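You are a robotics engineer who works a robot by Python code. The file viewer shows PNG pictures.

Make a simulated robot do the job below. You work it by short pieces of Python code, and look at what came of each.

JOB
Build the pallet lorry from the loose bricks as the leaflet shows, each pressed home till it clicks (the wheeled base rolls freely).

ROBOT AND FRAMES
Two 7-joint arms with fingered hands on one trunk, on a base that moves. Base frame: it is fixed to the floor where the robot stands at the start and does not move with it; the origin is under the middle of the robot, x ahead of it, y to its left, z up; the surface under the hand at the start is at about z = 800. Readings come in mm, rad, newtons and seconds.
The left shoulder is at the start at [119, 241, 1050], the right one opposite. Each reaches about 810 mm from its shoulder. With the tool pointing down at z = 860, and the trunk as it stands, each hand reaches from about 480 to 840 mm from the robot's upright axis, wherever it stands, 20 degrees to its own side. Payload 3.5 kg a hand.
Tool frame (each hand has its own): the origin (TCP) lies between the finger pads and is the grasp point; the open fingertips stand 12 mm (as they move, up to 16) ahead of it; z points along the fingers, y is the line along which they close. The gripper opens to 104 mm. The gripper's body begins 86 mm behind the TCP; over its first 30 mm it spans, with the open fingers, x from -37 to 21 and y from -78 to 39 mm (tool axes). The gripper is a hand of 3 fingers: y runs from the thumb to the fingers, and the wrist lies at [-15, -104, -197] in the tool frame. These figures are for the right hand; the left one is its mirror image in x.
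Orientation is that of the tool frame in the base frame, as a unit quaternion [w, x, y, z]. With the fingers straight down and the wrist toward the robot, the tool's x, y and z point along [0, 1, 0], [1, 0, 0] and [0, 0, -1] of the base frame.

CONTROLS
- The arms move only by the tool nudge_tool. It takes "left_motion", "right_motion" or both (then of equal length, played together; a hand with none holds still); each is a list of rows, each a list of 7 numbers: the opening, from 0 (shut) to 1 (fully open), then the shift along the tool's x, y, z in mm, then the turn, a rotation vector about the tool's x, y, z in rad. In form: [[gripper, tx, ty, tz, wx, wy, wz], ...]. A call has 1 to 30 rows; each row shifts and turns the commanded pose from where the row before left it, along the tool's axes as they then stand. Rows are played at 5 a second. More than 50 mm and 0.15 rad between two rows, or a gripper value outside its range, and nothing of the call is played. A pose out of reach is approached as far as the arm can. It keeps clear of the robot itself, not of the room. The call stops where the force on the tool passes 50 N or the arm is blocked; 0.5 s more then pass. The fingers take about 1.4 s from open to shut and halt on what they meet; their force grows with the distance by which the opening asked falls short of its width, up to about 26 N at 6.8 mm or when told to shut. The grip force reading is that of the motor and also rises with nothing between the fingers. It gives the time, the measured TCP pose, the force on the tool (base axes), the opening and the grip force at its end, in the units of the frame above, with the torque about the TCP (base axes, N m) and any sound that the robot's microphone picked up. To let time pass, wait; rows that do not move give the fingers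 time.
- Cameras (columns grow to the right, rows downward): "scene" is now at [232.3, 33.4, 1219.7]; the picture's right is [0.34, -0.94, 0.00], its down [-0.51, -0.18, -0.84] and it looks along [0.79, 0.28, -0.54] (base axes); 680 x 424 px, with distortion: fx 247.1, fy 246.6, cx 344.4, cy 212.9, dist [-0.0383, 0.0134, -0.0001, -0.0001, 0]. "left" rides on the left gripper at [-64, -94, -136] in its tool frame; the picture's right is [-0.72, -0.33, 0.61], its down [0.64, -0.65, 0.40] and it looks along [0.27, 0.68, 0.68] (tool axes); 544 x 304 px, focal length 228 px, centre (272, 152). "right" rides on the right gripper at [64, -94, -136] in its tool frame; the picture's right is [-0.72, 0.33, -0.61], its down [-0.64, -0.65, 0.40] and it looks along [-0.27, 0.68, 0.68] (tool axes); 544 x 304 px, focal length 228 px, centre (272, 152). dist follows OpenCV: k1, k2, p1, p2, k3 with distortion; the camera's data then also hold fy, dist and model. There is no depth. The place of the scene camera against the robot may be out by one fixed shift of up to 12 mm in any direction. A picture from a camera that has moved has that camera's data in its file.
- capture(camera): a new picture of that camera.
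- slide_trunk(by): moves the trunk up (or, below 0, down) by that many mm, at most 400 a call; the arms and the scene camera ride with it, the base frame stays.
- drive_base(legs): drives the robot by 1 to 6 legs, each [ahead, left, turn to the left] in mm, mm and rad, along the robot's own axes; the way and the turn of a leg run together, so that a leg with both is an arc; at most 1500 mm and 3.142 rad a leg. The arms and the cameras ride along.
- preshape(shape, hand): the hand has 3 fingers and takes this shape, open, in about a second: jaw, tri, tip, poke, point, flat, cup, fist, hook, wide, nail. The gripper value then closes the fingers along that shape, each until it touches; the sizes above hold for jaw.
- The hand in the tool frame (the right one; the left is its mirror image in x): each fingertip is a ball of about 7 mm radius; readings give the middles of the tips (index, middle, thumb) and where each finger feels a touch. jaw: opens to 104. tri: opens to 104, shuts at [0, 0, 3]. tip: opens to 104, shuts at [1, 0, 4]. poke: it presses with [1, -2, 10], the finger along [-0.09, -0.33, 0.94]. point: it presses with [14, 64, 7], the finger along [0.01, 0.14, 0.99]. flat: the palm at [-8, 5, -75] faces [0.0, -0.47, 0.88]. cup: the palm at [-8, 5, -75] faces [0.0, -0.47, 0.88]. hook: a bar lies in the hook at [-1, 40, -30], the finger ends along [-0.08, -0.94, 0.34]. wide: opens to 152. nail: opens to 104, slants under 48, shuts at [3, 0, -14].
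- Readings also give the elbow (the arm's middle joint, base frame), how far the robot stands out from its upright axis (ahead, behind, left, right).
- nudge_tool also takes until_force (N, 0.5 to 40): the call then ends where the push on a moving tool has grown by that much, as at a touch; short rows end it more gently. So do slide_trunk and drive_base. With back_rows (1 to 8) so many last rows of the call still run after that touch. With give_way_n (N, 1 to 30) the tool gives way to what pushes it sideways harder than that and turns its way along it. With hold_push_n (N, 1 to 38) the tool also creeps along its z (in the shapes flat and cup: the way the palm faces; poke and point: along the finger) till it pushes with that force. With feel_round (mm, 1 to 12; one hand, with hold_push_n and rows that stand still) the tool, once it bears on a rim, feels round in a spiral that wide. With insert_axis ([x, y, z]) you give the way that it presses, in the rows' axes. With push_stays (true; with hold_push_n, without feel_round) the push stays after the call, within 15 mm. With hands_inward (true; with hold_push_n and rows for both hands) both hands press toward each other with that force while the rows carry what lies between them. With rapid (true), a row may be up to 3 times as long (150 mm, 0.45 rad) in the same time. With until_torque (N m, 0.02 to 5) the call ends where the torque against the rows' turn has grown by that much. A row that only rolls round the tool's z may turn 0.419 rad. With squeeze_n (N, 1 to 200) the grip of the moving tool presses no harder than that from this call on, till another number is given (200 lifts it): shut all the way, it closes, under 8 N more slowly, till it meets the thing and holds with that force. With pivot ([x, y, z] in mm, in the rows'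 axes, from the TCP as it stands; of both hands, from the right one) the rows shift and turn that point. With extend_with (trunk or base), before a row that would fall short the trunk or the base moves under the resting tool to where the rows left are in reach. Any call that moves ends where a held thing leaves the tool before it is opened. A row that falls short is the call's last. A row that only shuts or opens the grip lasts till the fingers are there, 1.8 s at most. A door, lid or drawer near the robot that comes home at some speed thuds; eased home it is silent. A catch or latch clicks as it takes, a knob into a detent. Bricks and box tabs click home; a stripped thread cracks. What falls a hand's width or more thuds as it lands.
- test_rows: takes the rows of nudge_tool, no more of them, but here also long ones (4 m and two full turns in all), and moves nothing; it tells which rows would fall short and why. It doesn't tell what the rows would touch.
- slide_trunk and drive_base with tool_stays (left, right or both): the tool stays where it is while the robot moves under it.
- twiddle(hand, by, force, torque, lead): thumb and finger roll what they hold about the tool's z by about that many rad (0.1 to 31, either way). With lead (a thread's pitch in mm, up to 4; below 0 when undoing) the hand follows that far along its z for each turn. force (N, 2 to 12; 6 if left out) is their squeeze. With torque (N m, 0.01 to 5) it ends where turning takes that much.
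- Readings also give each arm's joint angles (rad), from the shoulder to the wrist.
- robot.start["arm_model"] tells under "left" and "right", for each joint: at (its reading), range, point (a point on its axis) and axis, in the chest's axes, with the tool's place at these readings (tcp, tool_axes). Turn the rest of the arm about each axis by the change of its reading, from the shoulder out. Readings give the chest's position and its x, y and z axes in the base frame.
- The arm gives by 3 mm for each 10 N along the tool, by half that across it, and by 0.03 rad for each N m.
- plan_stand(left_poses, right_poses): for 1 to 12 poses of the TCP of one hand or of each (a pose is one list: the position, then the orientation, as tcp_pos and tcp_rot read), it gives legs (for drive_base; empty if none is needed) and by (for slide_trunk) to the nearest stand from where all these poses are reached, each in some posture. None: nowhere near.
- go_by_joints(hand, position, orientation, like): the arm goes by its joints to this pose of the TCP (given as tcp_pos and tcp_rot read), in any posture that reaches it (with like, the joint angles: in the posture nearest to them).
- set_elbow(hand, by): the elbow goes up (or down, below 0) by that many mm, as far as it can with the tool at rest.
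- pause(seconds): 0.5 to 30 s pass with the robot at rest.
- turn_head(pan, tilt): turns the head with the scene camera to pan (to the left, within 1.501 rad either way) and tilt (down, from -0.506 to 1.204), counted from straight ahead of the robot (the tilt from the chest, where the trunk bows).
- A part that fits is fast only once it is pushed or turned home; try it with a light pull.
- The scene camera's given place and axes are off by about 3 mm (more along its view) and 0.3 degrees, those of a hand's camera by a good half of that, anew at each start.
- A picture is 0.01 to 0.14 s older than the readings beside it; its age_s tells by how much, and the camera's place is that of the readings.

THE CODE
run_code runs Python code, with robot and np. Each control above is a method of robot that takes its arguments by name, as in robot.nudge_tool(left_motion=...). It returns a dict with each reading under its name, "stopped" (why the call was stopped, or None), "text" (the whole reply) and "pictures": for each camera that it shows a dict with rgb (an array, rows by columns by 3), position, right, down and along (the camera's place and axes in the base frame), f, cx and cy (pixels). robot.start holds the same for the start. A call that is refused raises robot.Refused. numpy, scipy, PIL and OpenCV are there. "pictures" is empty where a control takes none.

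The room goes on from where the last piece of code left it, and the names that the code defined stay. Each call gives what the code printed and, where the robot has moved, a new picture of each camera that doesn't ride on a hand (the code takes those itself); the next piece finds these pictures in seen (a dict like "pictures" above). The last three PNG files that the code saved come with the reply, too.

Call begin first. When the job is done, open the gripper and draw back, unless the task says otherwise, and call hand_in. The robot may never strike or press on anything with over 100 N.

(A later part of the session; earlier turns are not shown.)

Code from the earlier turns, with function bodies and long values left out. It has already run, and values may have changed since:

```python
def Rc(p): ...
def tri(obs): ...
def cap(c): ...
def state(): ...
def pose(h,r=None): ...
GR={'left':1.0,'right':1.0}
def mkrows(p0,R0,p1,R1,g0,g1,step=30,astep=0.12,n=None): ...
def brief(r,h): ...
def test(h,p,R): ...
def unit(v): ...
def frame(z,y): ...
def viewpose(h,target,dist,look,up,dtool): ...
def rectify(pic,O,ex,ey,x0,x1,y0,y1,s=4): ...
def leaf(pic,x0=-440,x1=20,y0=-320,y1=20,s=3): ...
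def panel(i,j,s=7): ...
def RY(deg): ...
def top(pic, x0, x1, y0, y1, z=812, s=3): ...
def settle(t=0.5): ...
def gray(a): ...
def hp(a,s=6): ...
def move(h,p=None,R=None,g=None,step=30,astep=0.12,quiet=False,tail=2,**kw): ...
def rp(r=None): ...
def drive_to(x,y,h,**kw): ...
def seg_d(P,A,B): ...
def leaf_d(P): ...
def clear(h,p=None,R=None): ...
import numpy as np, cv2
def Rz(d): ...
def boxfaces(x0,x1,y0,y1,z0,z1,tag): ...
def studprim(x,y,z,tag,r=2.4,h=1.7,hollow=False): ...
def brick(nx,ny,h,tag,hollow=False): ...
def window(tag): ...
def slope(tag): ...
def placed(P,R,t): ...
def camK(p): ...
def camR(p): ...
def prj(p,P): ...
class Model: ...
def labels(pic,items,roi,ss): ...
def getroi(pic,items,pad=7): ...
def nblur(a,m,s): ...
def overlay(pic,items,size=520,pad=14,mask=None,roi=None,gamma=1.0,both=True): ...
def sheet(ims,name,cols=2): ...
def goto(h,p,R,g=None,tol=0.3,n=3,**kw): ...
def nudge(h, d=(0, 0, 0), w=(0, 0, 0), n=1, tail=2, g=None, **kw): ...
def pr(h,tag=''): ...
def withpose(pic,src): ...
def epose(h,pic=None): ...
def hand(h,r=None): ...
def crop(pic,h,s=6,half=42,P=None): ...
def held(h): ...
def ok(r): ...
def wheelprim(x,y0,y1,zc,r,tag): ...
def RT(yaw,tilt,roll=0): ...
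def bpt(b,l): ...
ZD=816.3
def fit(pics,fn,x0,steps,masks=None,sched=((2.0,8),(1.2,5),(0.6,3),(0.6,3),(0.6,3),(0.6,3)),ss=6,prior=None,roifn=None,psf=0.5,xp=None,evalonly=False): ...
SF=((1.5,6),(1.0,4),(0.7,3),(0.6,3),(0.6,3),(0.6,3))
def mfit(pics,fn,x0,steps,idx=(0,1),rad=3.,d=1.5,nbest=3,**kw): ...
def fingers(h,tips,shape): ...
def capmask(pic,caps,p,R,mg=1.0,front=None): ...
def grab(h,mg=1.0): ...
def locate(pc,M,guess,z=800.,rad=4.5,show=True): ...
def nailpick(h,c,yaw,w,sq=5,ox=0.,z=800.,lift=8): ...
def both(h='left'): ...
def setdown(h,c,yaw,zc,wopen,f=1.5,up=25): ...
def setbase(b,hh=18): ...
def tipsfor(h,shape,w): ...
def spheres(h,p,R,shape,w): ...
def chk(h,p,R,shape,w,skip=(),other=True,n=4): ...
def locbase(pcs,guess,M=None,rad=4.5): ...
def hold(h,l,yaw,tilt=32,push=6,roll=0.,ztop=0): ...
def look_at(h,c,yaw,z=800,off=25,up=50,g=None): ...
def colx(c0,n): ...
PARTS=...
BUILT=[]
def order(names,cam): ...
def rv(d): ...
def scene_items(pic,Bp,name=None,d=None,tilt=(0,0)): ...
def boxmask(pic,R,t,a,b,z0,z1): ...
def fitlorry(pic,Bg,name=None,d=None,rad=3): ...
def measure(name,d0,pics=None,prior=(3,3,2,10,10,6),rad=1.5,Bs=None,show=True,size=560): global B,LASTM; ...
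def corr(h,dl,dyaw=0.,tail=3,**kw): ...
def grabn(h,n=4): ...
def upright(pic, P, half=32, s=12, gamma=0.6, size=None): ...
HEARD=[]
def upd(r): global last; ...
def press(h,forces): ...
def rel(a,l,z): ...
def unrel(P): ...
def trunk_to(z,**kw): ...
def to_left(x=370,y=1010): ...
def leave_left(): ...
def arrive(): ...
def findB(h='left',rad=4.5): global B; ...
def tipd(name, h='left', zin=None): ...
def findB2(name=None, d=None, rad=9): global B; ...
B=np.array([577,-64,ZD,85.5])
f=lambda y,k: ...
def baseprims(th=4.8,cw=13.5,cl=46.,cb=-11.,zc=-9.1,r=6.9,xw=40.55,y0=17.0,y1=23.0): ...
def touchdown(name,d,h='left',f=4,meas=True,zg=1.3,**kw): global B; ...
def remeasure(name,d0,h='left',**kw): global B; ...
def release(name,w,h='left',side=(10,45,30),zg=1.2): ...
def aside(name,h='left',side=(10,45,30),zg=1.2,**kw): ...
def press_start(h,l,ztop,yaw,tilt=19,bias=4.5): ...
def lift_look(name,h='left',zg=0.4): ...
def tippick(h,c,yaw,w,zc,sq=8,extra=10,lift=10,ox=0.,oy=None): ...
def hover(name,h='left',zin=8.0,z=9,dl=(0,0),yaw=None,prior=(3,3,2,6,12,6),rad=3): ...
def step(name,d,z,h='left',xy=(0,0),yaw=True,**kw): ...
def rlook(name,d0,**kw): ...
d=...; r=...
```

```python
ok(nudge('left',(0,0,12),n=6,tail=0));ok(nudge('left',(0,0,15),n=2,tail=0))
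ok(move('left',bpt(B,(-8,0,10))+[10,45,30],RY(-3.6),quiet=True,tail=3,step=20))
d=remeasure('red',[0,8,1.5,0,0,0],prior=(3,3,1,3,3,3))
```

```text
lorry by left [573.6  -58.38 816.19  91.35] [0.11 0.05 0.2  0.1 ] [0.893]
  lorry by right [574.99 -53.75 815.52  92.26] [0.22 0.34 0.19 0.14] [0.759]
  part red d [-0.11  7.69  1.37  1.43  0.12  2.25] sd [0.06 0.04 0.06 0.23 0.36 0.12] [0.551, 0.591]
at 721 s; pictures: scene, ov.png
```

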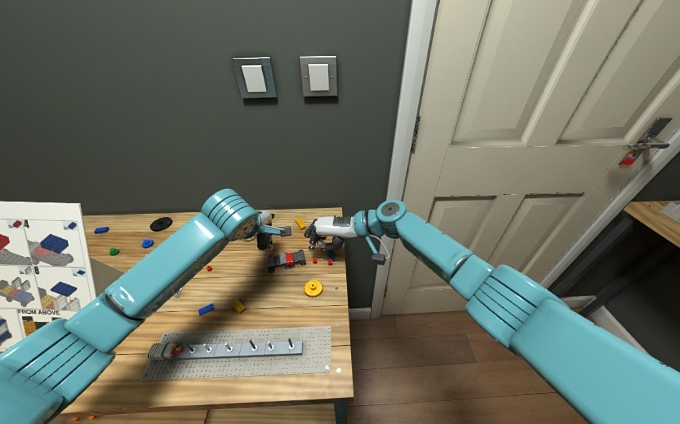

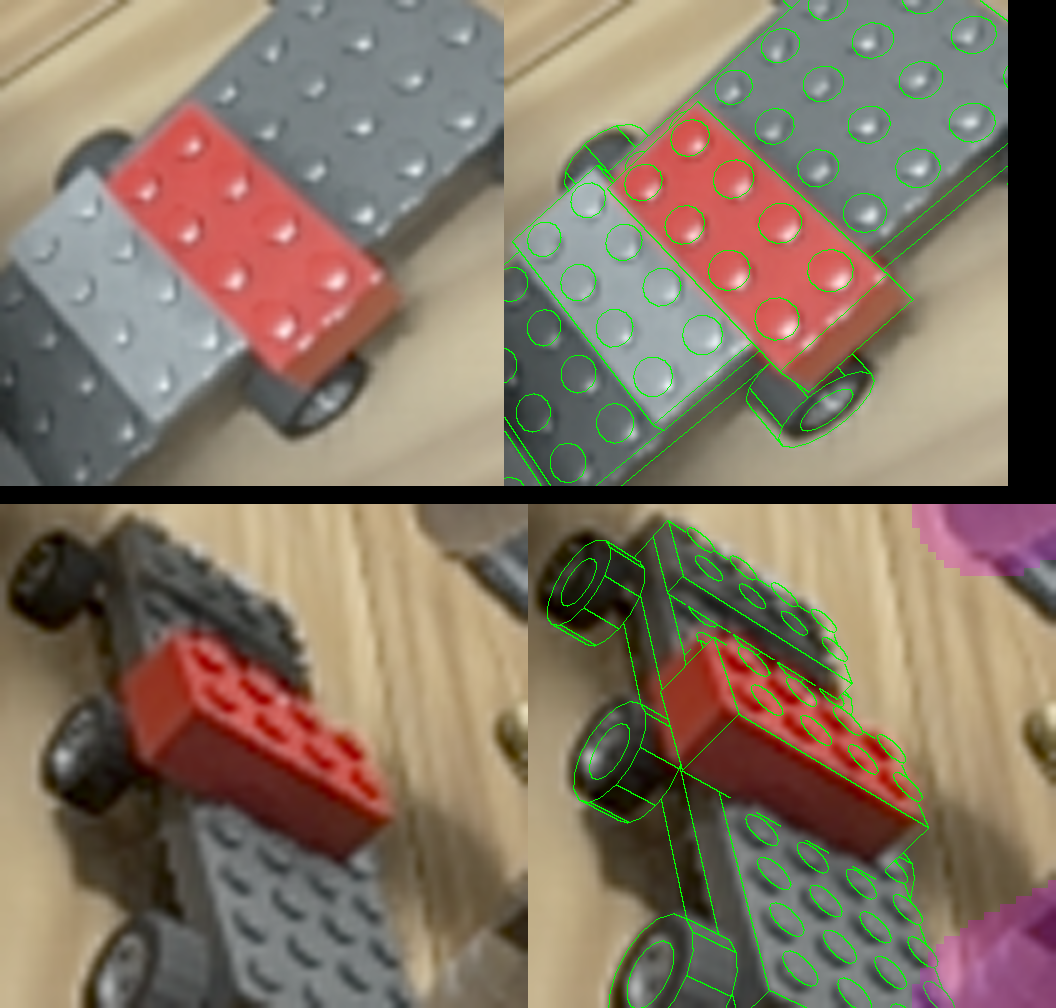

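```python
def fitlorry(pic,Bg,name=None,d=None,rad=3,yaws=(0,)):
    m=pic['mask'].copy()
    if name:
        _,_,c,(a,b,h)=PARTS[name];m&=boxmask(pic,Rz(Bg[3]),bpt(Bg,np.array(c)+d[:3]),a+2.5,b+2.5,-1.5,h+3.5)
    sv=list(BUILT);BUILT[:]=[n for n in sv if n!=name]
    try:
        f=lambda y,k:(pic,scene_items(pic,y));out=[]
        for yw in yaws: out.append(mfit([pic],f,np.array(Bg)+[0,0,0,yw],[.3,.3,.3,.4],rad=rad,nbest=1,masks=[m],prior=[5,5,0.5,5]))
        out.sort(key=lambda t:t[2][0]);x,sd,co=out[0]
        x,sd,co=fit([pic],f,x,[.3,.3,.3,.4],masks=[m],prior=[5,5,0.5,5],xp=np.r_[x[:2],Bg[2],x[3]],sched=SF[1:4])
    finally: BUILT[:]=sv
    return x,sd,co
x,sd,co=fitlorry(grab('left'),B,'red',d,yaws=(0,3,6));print(x,co);B=np.r_[x[:2],ZD,x[3]]
d=remeasure('red',[0,8,1.5,0,0,0],prior=(3,3,1,3,3,3),show=False)
upd(robot.preshape(shape='tip',hand='left'));GR['left']=43/104
c=bpt(B,np.array(PARTS['red'][2])+d[:3])
tippick('left',c,B[3]-90,32,c[2]+7.0,lift=0,sq=10)
r=nudge('left',(0,0,6),n=6,until_force=4);brief(r,'left');hand('left')
d=remeasure('red',[0,8,7,0,0,0],prior=(3,3,2,6,6,6),rad=3)
```

```text
[573.91 -58.17 816.    93.89] [0.574]
  lorry by left [573.92 -58.16 815.91  93.92] [0.04 0.02 0.08 0.03] [0.583]
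  lorry by right [573.23 -54.52 816.15  93.7 ] [0.13 0.21 0.11 0.09] [0.594]
  part red d [ 0.19  7.85  1.17  1.35 -0.83 -0.02] sd [0.05 0.04 0.05 0.2  0.34 0.11] [0.513, 0.48]
at [566.5, -67.9, 827.7] want [565.52 -66.56 827.87]
shut [566.6, -67.8, 828.1] [0.7, -0.5, 0.4] None
  tips [[0.1, 21.6, 4.0], [9.4, -3.8, -53.7], [0.4, -20.9, 3.4]] touch [[-1.2, 18.9, 7.2], None, [0.1, -15.5, 3.0]] w 26.6 gf 9.9
left t 729.8 pos [565.8, -66.3, 833.3] q [0.002, 0.684, 0.73, 0.001] F [-0.5, 0.4, 0.0] w 26.7 gf 10.5 stop None
   > left joints allow a turn about the tool's z of: [2.094, -1.396]
  tips [[0.1, 21.6, 4.0], [8.6, -2.5, -58.7], [0.4, -20.9, 3.4]] touch [[-0.8, 19.0, 6.0], None, [0.3, -14.5, 3.2]] w 26.7 gf 10.5
  lorry by left [576.16 -55.72 818.1   95.13] [0.26 0.11 0.33 0.22] [0.805]
  lorry by right [573.4  -63.8  817.12  94.27] [0.38 0.54 0.33 0.3 ] [0.913]
  part red d [-0.56  9.24  4.56  2.63  4.29 -0.05] sd [0.14 0.3  0.29 0.66 0.79 0.35] [0.586, 0.951]
at 730 s; pictures: scene, ov.png
```

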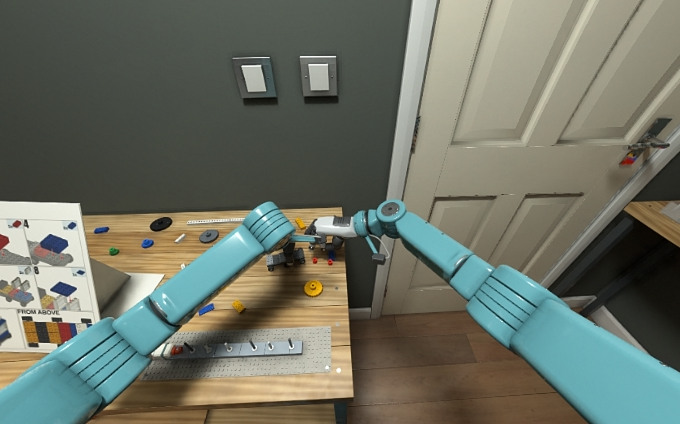

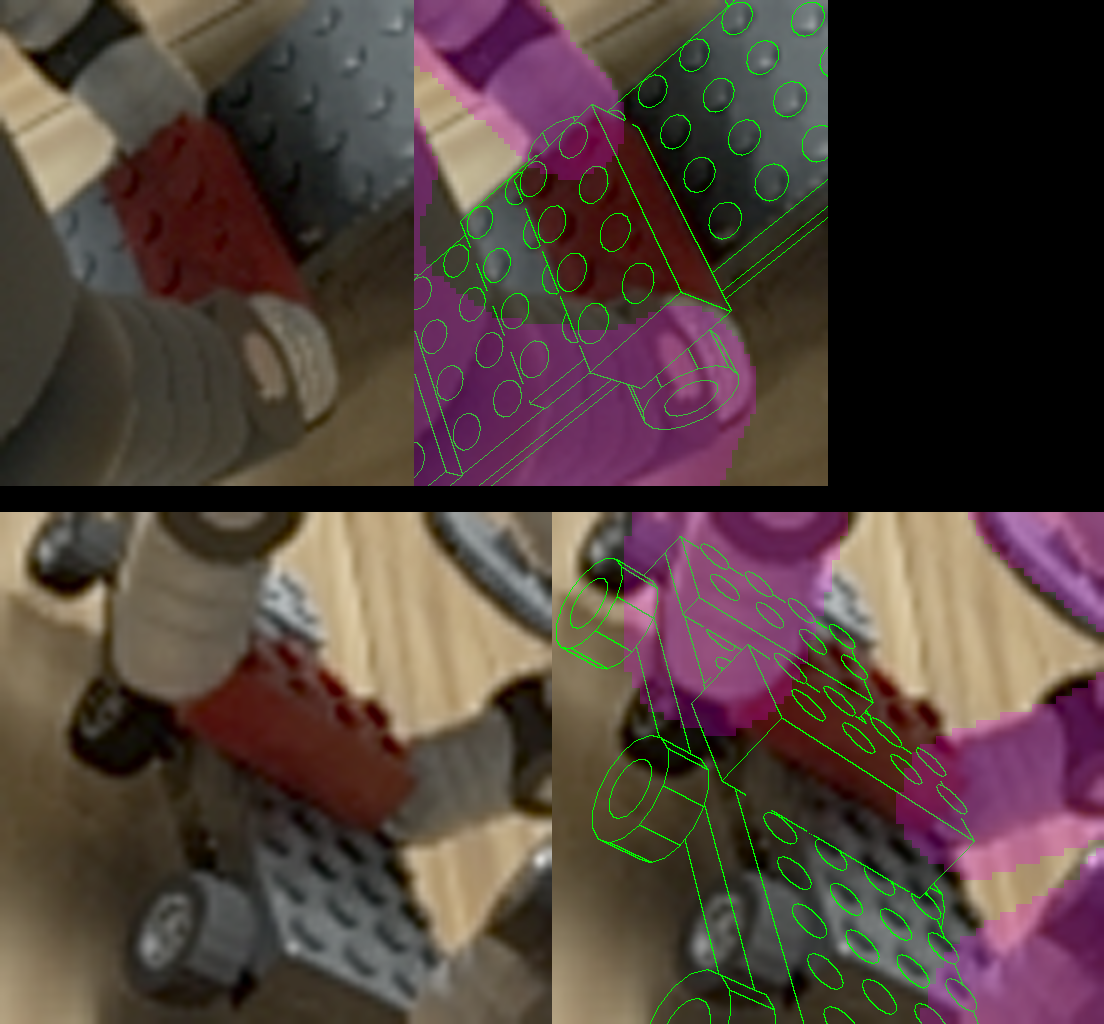

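```python
r=nudge('left',(0,0,-8),n=8,tail=0,until_force=1.5);brief(r,'left');settle()
B=np.array([573.9,-58.2,ZD,93.9])
d=remeasure('red',[0,8,1.2,0,0,0],prior=(3,3,2,6,6,6),rad=1.5)
R=RT(72,36);tp=np.array([2.5,-2,2.6]);P=bpt(B,(-30,0,6))-R@tp
chk('right',P,R,'poke',0,skip=('base','wheels'));print(test('right',P,R)['text'])
```

```text
left t 732.1 pos [565.0, -67.2, 828.2] q [0.002, 0.684, 0.73, 0.001] F [0.9, 0.1, 0.8] w 26.6 gf 10.3 stop stopped in row 8 (left hand): the force on the tool changed by as much as was asked; the commanded pose now lies on the row's line, as far along as the tool got
   > left joints allow a turn about the tool's z of: [2.094, -1.396]
   > stopped in row 8 (left hand): the force on the tool changed by as much as was asked; the commanded pose now lies on the row's line, as far along as the tool got
  lorry by left [573.05 -57.21 816.27  95.43] [0.22 0.1  0.29 0.19] [0.77]
  lorry by right [574.26 -53.4  816.55  94.32] [0.16 0.24 0.15 0.1 ] [0.606]
  part red d [0.71 6.46 0.39 2.35 4.72 0.08] sd [0.09 0.21 0.14 0.53 0.71 0.32] [0.58, 0.525]
chk right [(4.7, 'otherhand'), (17.7, 'bush1'), (29.9, 'bush2'), (32.2, 'blue2')]
right hand would fall short: row 1 (row 1: the arm is stretched; short by 4.0 mm and 0.0 rad; the last pose is in reach with the trunk moved by -100.0 mm; with extend_with the robot looks for a place from which the rows are in reach)
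right fingertips at the last pose, as now bent (base frame): [[577.0, -85.0, 824.0], [577.0, -120.0, 861.0], [564.0, -111.0, 857.0]]
at 733 s; pictures: scene, ov.png
```

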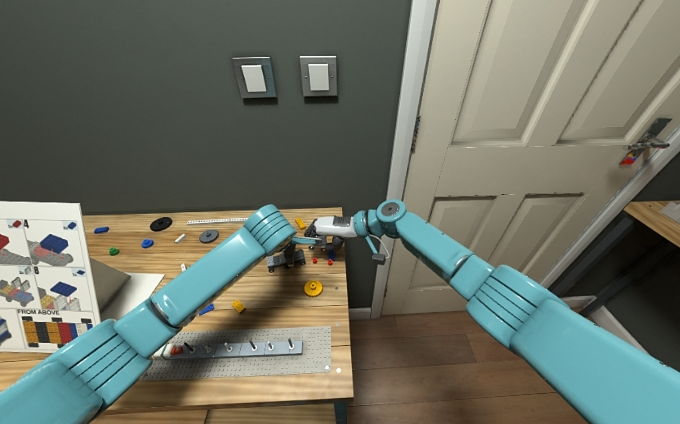

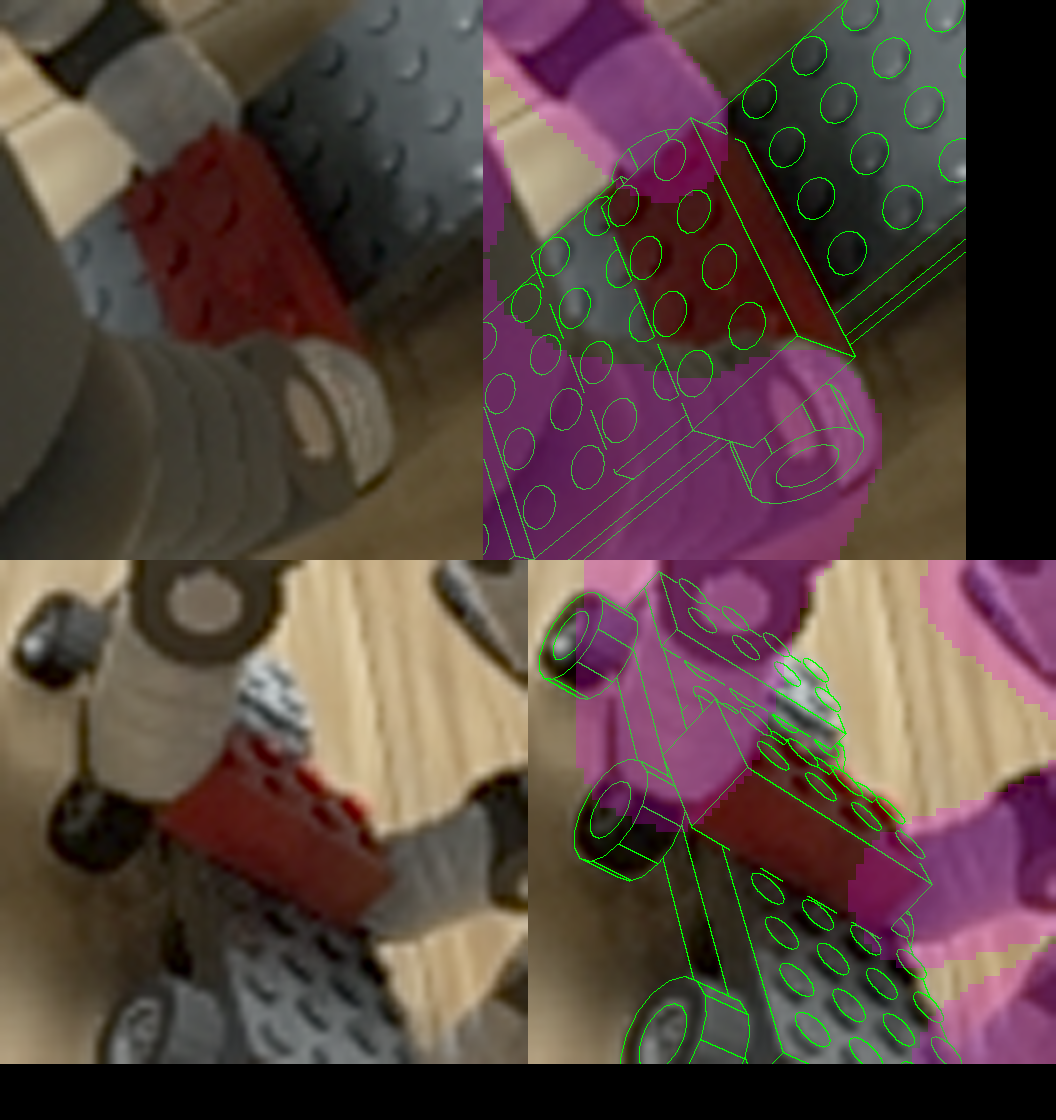

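```python
B=np.array([573.8,-57,ZD,94.3])
for yw in(55,62):
    for tl in(36,44):
        for lx,ly in((-31,2),(-34,2)):
            R=RT(yw,tl);P=bpt(B,(lx,ly,6))-R@tp;print(yw,tl,lx,test('right',P,R)['text'][:40],end=' ');chk('right',P,R,'poke',0,skip=('wheels',))
```

```text
55 36 -31 every row is in reach
right fingertips a chk right [(-1.8, 'base'), (9.1, 'otherhand'), (21.3, 'bush1'), (34.6, 'bush2')]
55 36 -34 every row is in reach
right fingertips a chk right [(-1.8, 'base'), (11.8, 'otherhand'), (19.8, 'bush1'), (32.9, 'bush2')]
55 44 -31 every row is in reach
right fingertips a chk right [(-1.6, 'base'), (9.2, 'otherhand'), (16.2, 'bush1'), (26.2, 'bush2')]
55 44 -34 every row is in reach
right fingertips a chk right [(-1.6, 'base'), (11.9, 'otherhand'), (15.5, 'bush1'), (24.6, 'bush2')]
62 36 -31 every row is in reach
right fingertips a chk right [(-1.8, 'base'), (8.7, 'otherhand'), (19.2, 'bush1'), (31.9, 'bush2')]
62 36 -34 every row is in reach
right fingertips a chk right [(-1.8, 'base'), (11.2, 'otherhand'), (18.0, 'bush1'), (30.4, 'bush2')]
62 44 -31 every row is in reach
right fingertips a chk right [(-1.6, 'base'), (9.1, 'otherhand'), (14.1, 'bush1'), (23.0, 'bush2')]
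62 44 -34 every row is in reach
right fingertips a chk right [(-1.6, 'base'), (11.8, 'otherhand'), (13.4, 'bush1'), (21.4, 'bush2')]
at 733 s; pictures: scene
```

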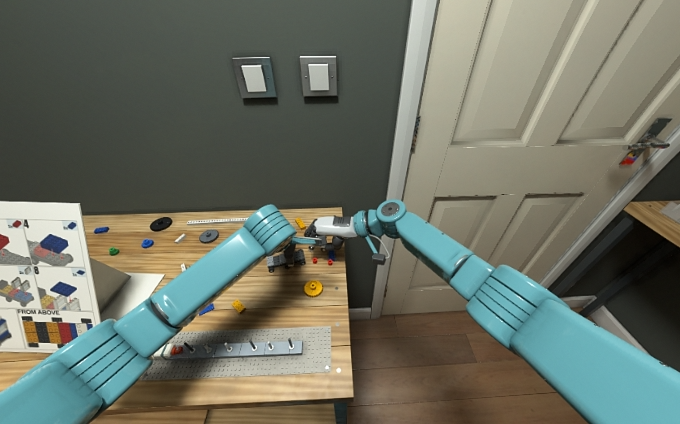

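```python
R=RT(60,32);P=bpt(B,(-31,2,6))-R@tp
ok(move('right',P+[0,-6,14],R,quiet=True,step=10));ok(move('right',P+[0,0,7],R,quiet=True,step=10,tail=3))
r=nudge('right',(0,0,-12),n=12,tail=0,until_force=2);brief(r,'right');hand('right')
r=nudge('right',(0,0,-0.8));print(r['right_ft_force'],r['left_ft_force'])
RL=pose('left')[1]
for i in range(4):
    r=nudge('left',(0,0,1.5),w=RL[:,0]*(0.03 if i<2 else -0.03),n=2);print(r['left_tcp_pos'],r['left_ft_force'],r['right_tcp_pos'],r['right_ft_force'],r['right_fingertips'][0],r['stopped'])
P=bpt(B,(-8,0,5))
sheet([upright(grab('left'),P,half=50,s=8),upright(grab('right'),P,half=50,s=8)],'up.png')
```

```text
right t 737.3 pos [576.1, -89.7, 825.9] q [0.071, 0.249, 0.929, 0.264] F [-0.7, 0.3, 0.7] w 0.0 gf 0.1 stop stopped in row 9 (right hand): the force on the tool changed by as much as was asked; the commanded pose now lies on the row's line, as far along as the tool got
   > right joints allow a turn about the tool's z of: [0.175, -0.349]
   > stopped in row 9 (right hand): the force on the tool changed by as much as was asked; the commanded pose now lies on the row's line, as far along as the tool got
  tips [[1.5, 0.8, 3.2], [-9.2, -4.2, -47.2], [6.2, -3.4, -41.2]] touch [[1.9, -1.4, 8.4], None, None] w 0.0 gf 0.1
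[0.9, 0.0, 2.6] [0.2, -0.1, -0.3]
[565.7, -67.7, 830.0] [0.8, -0.4, -1.6] [576.0, -89.8, 825.9] [-0.3, -1.0, 1.7] [1.7, 0.0, 2.9] None
[563.8, -67.0, 831.4] [0.1, -0.4, -0.1] [576.1, -89.8, 826.0] [-0.6, 0.6, 3.6] [1.7, 0.0, 2.9] None
[565.4, -67.1, 832.8] [0.2, -1.2, -0.7] [576.5, -89.9, 826.3] [0.9, 1.0, 2.8] [3.3, -4.0, 1.3] None
[566.6, -66.2, 834.6] [0.0, 0.2, 0.4] [576.2, -90.3, 825.6] [2.1, -0.3, 3.8] [3.5, -4.8, 0.9] None
at 744 s; pictures: scene, up.png
```

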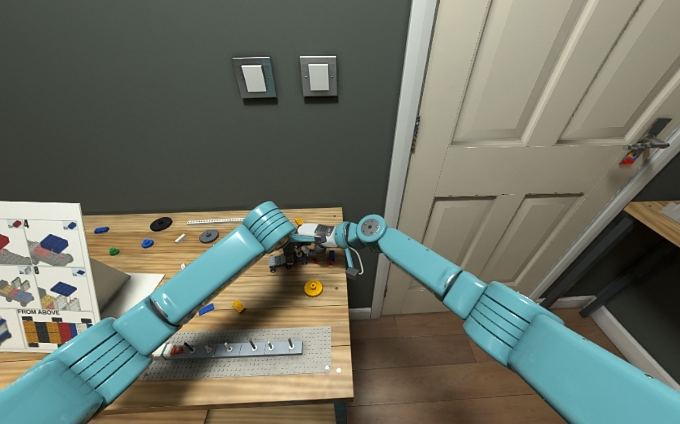

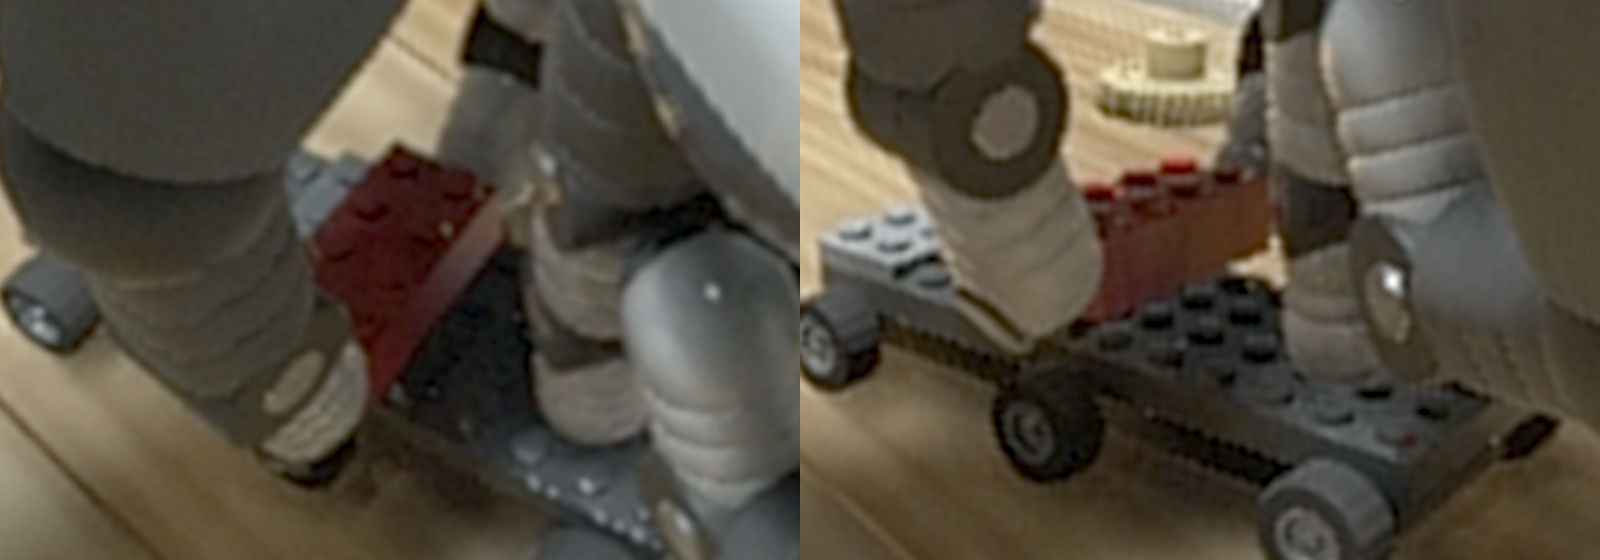

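```python
ok(nudge('left',(0,0,5),n=2))
ok(nudge('right',(0,0,6),n=6));ok(move('right',(575,-128,842),RT(68,32),step=10,tail=3))
ps=[grab('left'),grab('right')]
def coarse(ps,Bg,xs=np.arange(-12,13,3),ys=np.arange(-6,7,3),yaws=np.arange(-6,16,3)):
    best=[]
    for a in xs:
        for b in ys:
            for w in yaws:
                g=np.r_[bpt(Bg,(a,b,0)),Bg[3]+w]
                co=fit(ps,lambda y,k:(ps[k],scene_items(ps[k],y)),g,[.3,.3,.3,.4],sched=((2,7),),ss=2,evalonly=True);best.append((np.mean(co),g))
    best.sort(key=lambda t:t[0]);print([(round(c,3),g) for c,g in best[:3]]);return best[0][1]
g=coarse(ps[1:],B)
x,sd,co=fitlorry(ps[1],g);print(x,co);B=np.r_[x[:2],ZD,x[3]]
x0,sd,co=fitlorry(ps[0],B);print(x0,co)
sheet([overlay(p,scene_items(p,y),pad=6,mask=p['mask'],gamma=0.65,size=600) for p,y in zip(ps,[x0,x])],'ov.png',1)
```

```text
right t 747.9 pos [575.8, -128.0, 841.2] q [0.054, 0.184, 0.942, 0.274] F [0.8, 0.9, 0.5] w 0.0 gf 0.1 stop None
   > right joints allow a turn about the tool's z of: [0.349, -0.175]
[(np.float64(0.614), array([571.26, -63.21, 816.3 ,  91.3 ])), (np.float64(0.615), array([568.49, -66.42, 816.3 ,  91.3 ])), (np.float64(0.625), array([571.48, -66.2 , 816.3 ,  91.3 ]))]
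[572.92 -59.57 815.21  92.76] [0.689]
[573.49 -62.27 815.89  93.23] [0.849]
at 748 s; pictures: scene, ov.png
```

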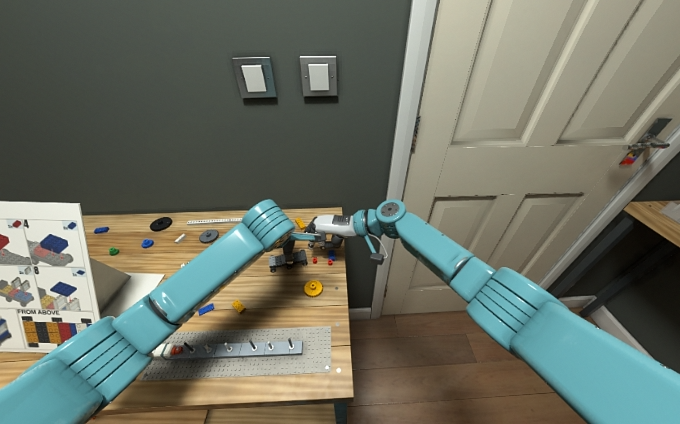

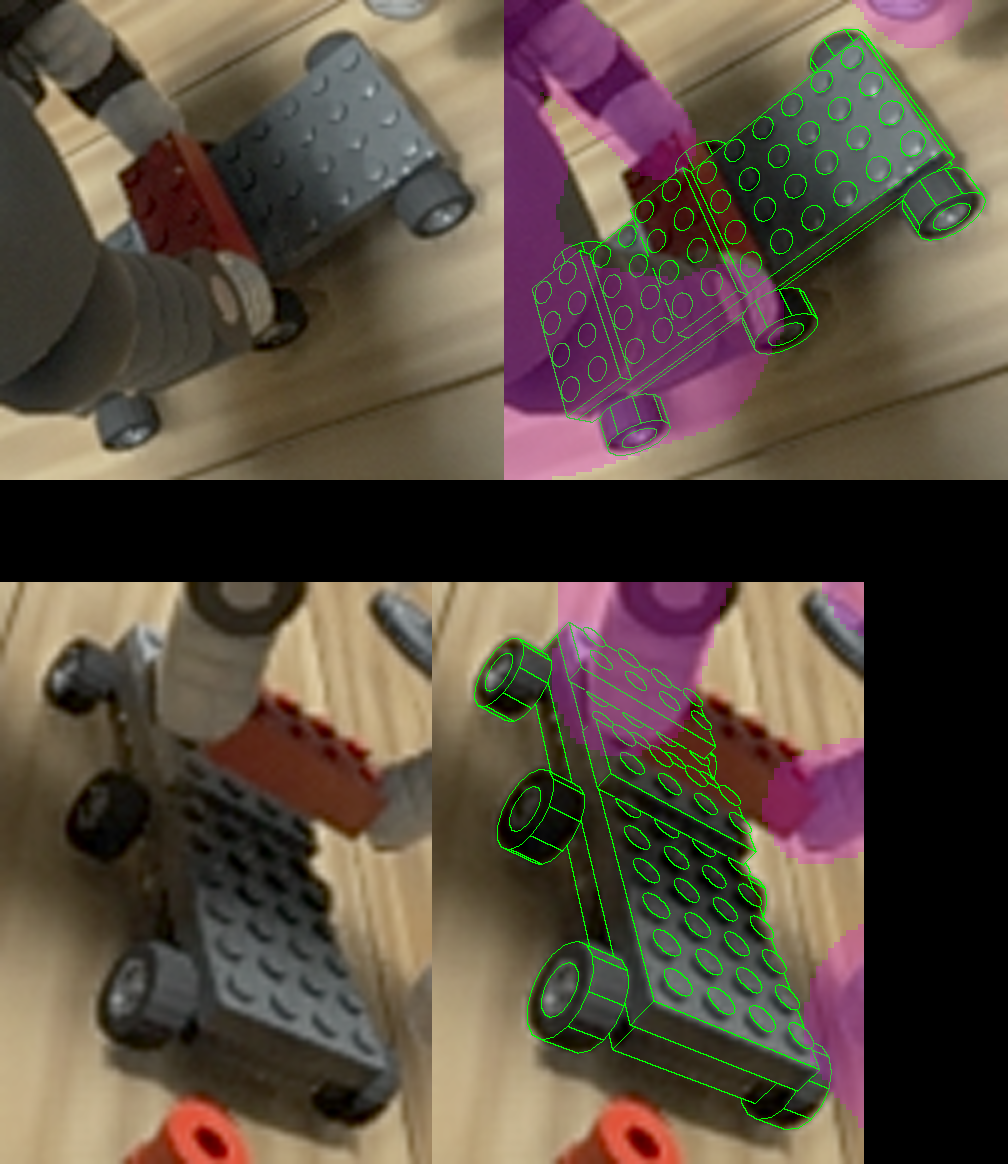

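```python
B=np.r_[x0[:2],ZD,93.1];setbase(B)
d=hover('red',zin=7,z=7,dl=(-1,0))
d=step('red',d,2.7,xy=(-0.8,0))
```

```text
chk left [(37.7, 'otherhand'), (46.7, 'ygear'), (49.5, 'bush1'), (86.0, 'bush2')]
  tips [[-0.2, 20.7, 3.9], [8.6, -2.5, -58.7], [-1.3, -20.3, 3.4]] touch [[0.1, 16.9, 3.5], None, [-1.0, -14.7, 3.3]] w 25.9 gf 9.7
  lorry by left [573.22 -62.03 815.93  92.85] [0.1  0.07 0.19 0.07] [0.707]
  lorry by right [572.75 -59.84 815.82  92.68] [0.13 0.22 0.14 0.09] [0.593]
  part red d [0.51 1.56 7.27 1.43 5.85 2.07] sd [0.09 0.16 0.09 0.49 0.46 0.35] [0.615, 0.435]
[572.0, -72.0, 831.1] [-0.8, -0.1, -0.7] None
  tips [[-0.2, 20.7, 3.9], [8.6, -2.5, -58.7], [0.1, -20.7, 3.5]] touch [[-0.1, 17.3, 3.9], None, [0.2, -14.9, 3.2]] w 25.6 gf 10.5
  lorry by left [573.4  -62.28 816.06  92.89] [0.1  0.08 0.19 0.07] [0.707]
  lorry by right [572.63 -60.36 816.02  92.6 ] [0.14 0.23 0.14 0.09] [0.579]
  part red d [-0.68 -0.21  3.64  2.47  3.94 -0.61] sd [0.09 0.15 0.09 0.43 0.49 0.29] [0.608, 0.479]
at 752 s; pictures: scene, ov.png
```

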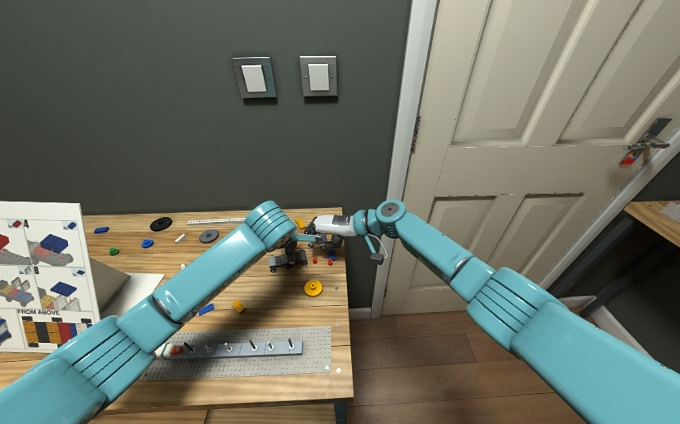

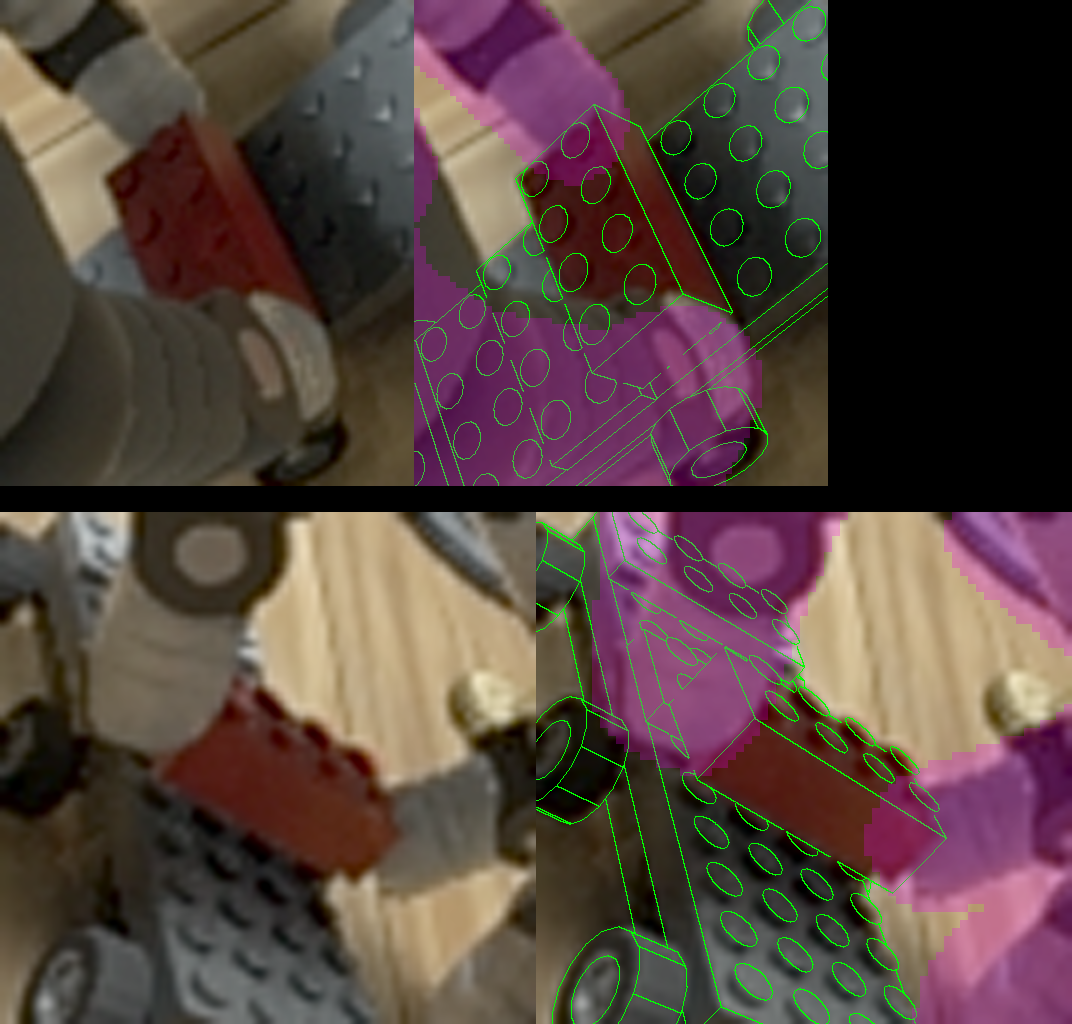

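```python
def level(h,rx,ry,rz=0.,r=10.5):
    w=Rz(B[3])@np.radians([rx,ry,rz]);return nudge(h,-np.cross(w,[0,0,-r]),w=w,n=2,tail=2,until_force=3)
level('left',-1.8,-2.5)
d=remeasure('red',[-0.7,-0.2,3.6,0.5,1,0],prior=(3,3,2,3,4,3),show=False)
corr('left',(-0.6-d[0],-d[1],2.5-d[2]),n=2,tail=2,until_force=3)
d=remeasure('red',[-0.6,0,2.5,0.5,1,0],prior=(3,3,2,3,4,3),show=False)
d[0]-=0.15
d=touchdown('red',d,f=4)
```

```text
lorry by left [572.89 -62.38 815.55  92.93] [0.11 0.09 0.19 0.07] [0.728]
  lorry by right [572.88 -59.84 815.74  92.62] [0.13 0.22 0.14 0.09] [0.583]
  part red d [-0.92  0.39  4.02  0.52  2.18 -0.95] sd [0.09 0.15 0.08 0.39 0.52 0.27] [0.654, 0.415]
  lorry by left [573.59 -61.48 816.49  93.03] [0.11 0.09 0.19 0.07] [0.725]
  lorry by right [572.87 -59.65 815.77  92.62] [0.15 0.24 0.15 0.09] [0.592]
  part red d [-0.36 -0.05  2.18  1.06  2.73 -0.24] sd [0.1  0.14 0.09 0.42 0.62 0.3 ] [0.681, 0.47]
touch [569.8, -72.8, 829.4] [0.1, 0.6, 0.6] True
push [569.8, -73.1, 828.9] [0.1, -0.2, 2.4] None
  tips [[-0.2, 20.7, 3.9], [8.6, -2.5, -58.7], [0.1, -20.7, 3.5]] touch [[0.3, 16.5, 4.0], None, [0.5, -14.2, 2.7]] w 25.6 gf 9.7
  lorry by left [573.21 -62.19 816.46  92.97] [0.11 0.09 0.19 0.07] [0.733]
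  lorry by right [572.77 -60.61 815.6   92.51] [0.15 0.23 0.15 0.09] [0.617]
  part red d [-0.49 -0.23  1.27 -0.16  4.25 -0.23] sd [0.12 0.18 0.12 0.47 0.69 0.33] [0.697, 0.507]
at 759 s; pictures: scene, ov.png
```

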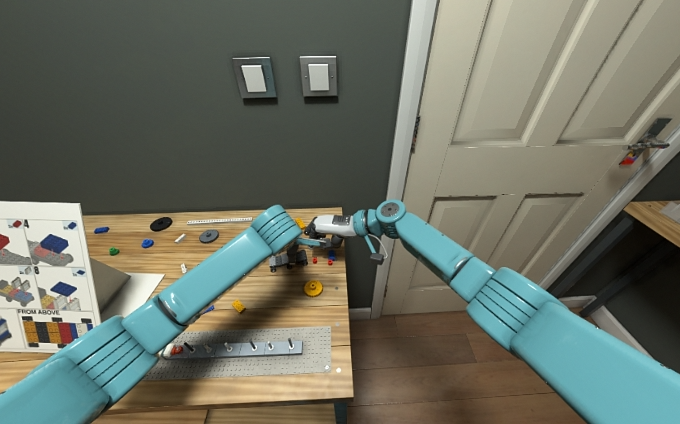

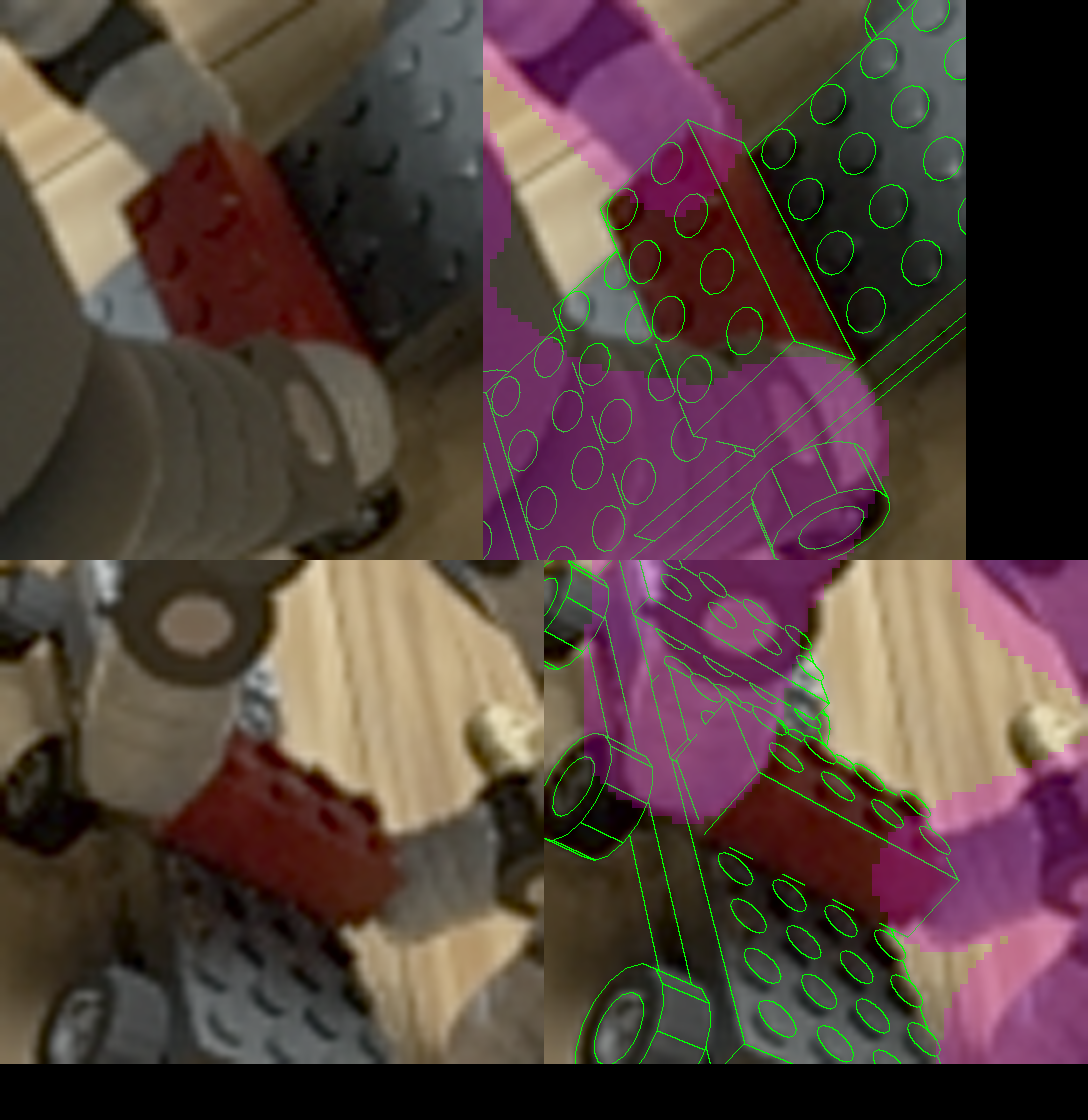

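```python
def gpress(h,forces,sq=20):
    for f in forces:
        n0=len(HEARD);r=upd(robot.nudge_tool(**{h+'_motion':[[0,0,0,0,0,0,0]]*8},hold_push_n=f,squeeze_n=sq))
        print(f,r[h+'_tcp_pos'],r[h+'_ft_force'],r['stopped']);hand(h)
        if len(HEARD)>n0 or r['stopped']: return True
gpress('left',[8,14],sq=16)
d=remeasure('red',[0,0,1.0,0,1,0])
```

```text
8 [571.4, -71.3, 826.2] [-1.9, 0.0, 8.5] None
  tips [[-1.1, 21.1, 4.1], [8.6, -2.5, -58.7], [0.1, -20.7, 3.5]] touch [[-1.0, 17.1, 4.3], None, [0.5, -15.0, 3.7]] w 27.1 gf 15.9
14 [570.5, -73.7, 825.7] [-2.9, 0.6, 13.7] None
  tips [[-1.1, 21.1, 4.1], [8.6, -2.5, -58.7], [0.1, -20.7, 3.5]] touch [[-0.9, 16.5, 4.6], None, [-0.5, -14.7, 3.7]] w 27.6 gf 16.4
  lorry by left [572.94 -64.89 817.57  92.67] [0.13 0.1  0.23 0.08] [0.782]
  lorry by right [572.53 -60.04 816.39  92.57] [0.16 0.23 0.15 0.1 ] [0.568]
  part red d [ 0.25  0.04  0.87  0.1   2.48 -0.61] sd [0.13 0.17 0.12 0.43 0.82 0.38] [0.731, 0.433]
at 763 s; pictures: scene, ov.png
```

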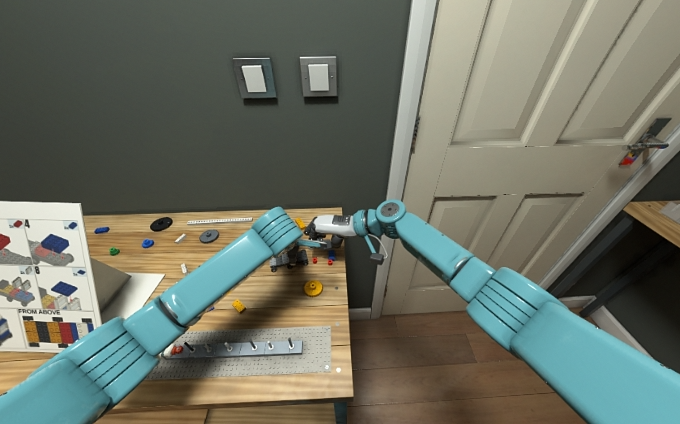

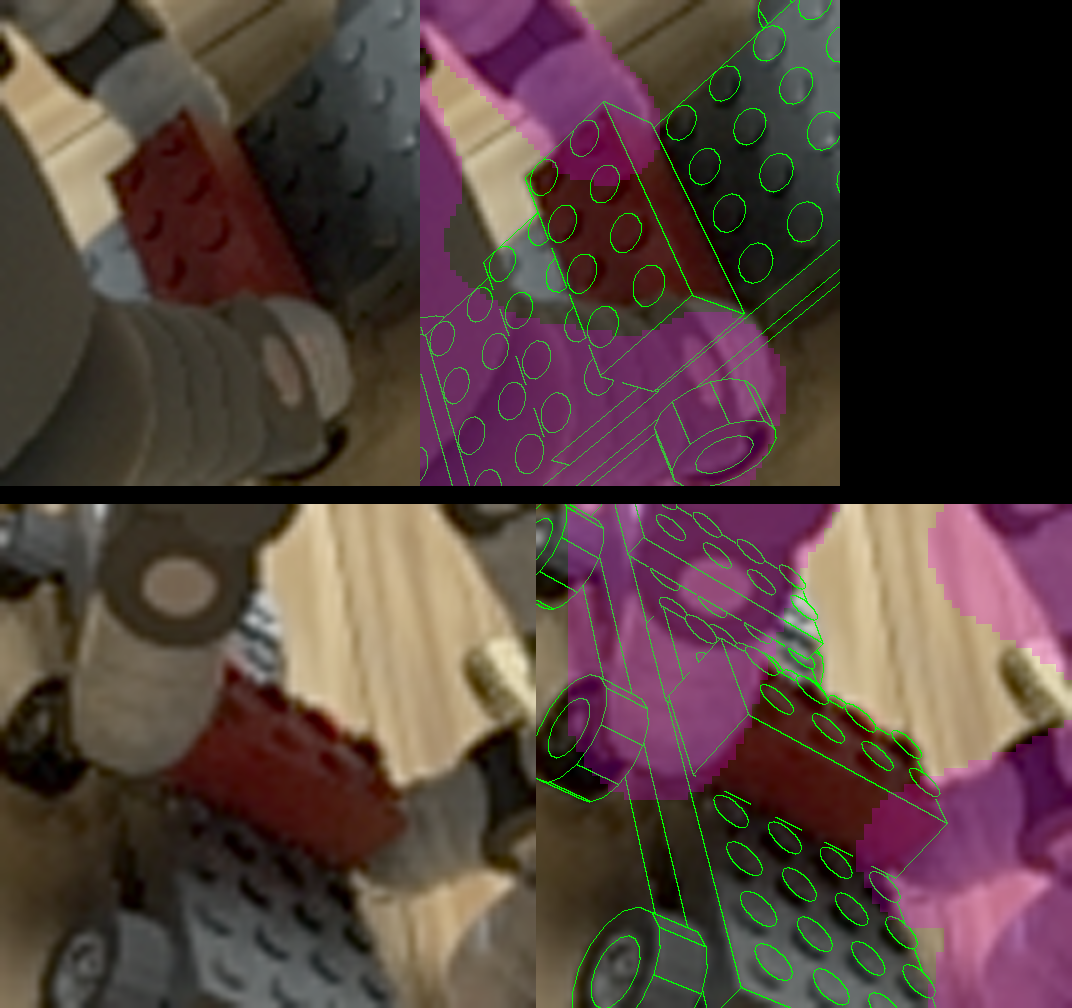

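```python
gpress('left',[20,26,32],sq=24)
sheet([upright(grab('left'),bpt(B,(-8,0,5))),upright(grab('right'),bpt(B,(-8,0,5)))],'up.png')
```

```text
20 [571.6, -71.4, 814.1] [-2.7, 0.7, 11.3] None
  tips [[-7.7, 18.2, 3.7], [8.6, -2.5, -58.7], [-1.4, -17.9, 2.1]] touch [[-8.4, 15.7, 4.1], None, [-0.3, -14.6, 1.5]] w 26.2 gf 24.2
26 [571.6, -72.3, 810.1] [-5.3, -0.2, 23.5] None
  tips [[-7.1, 10.2, 1.2], [8.2, -2.2, -58.7], [-1.3, -9.8, -0.1]] touch [[-7.8, 13.9, -7.8], [8.8, 14.0, -26.6], [-3.9, -12.4, -1.6]] w 23.2 gf 23.8
32 [571.5, -72.8, 809.9] [-6.2, 1.8, 32.5] None
  tips [[-7.1, 10.2, 1.2], [8.2, -2.2, -58.7], [-1.0, -10.3, 0.0]] touch [[-7.1, 13.8, -8.8], [8.8, 13.2, -26.7], [-3.8, -11.5, 0.0]] w 23.4 gf 24.0
at 768 s; pictures: scene, up.png
```

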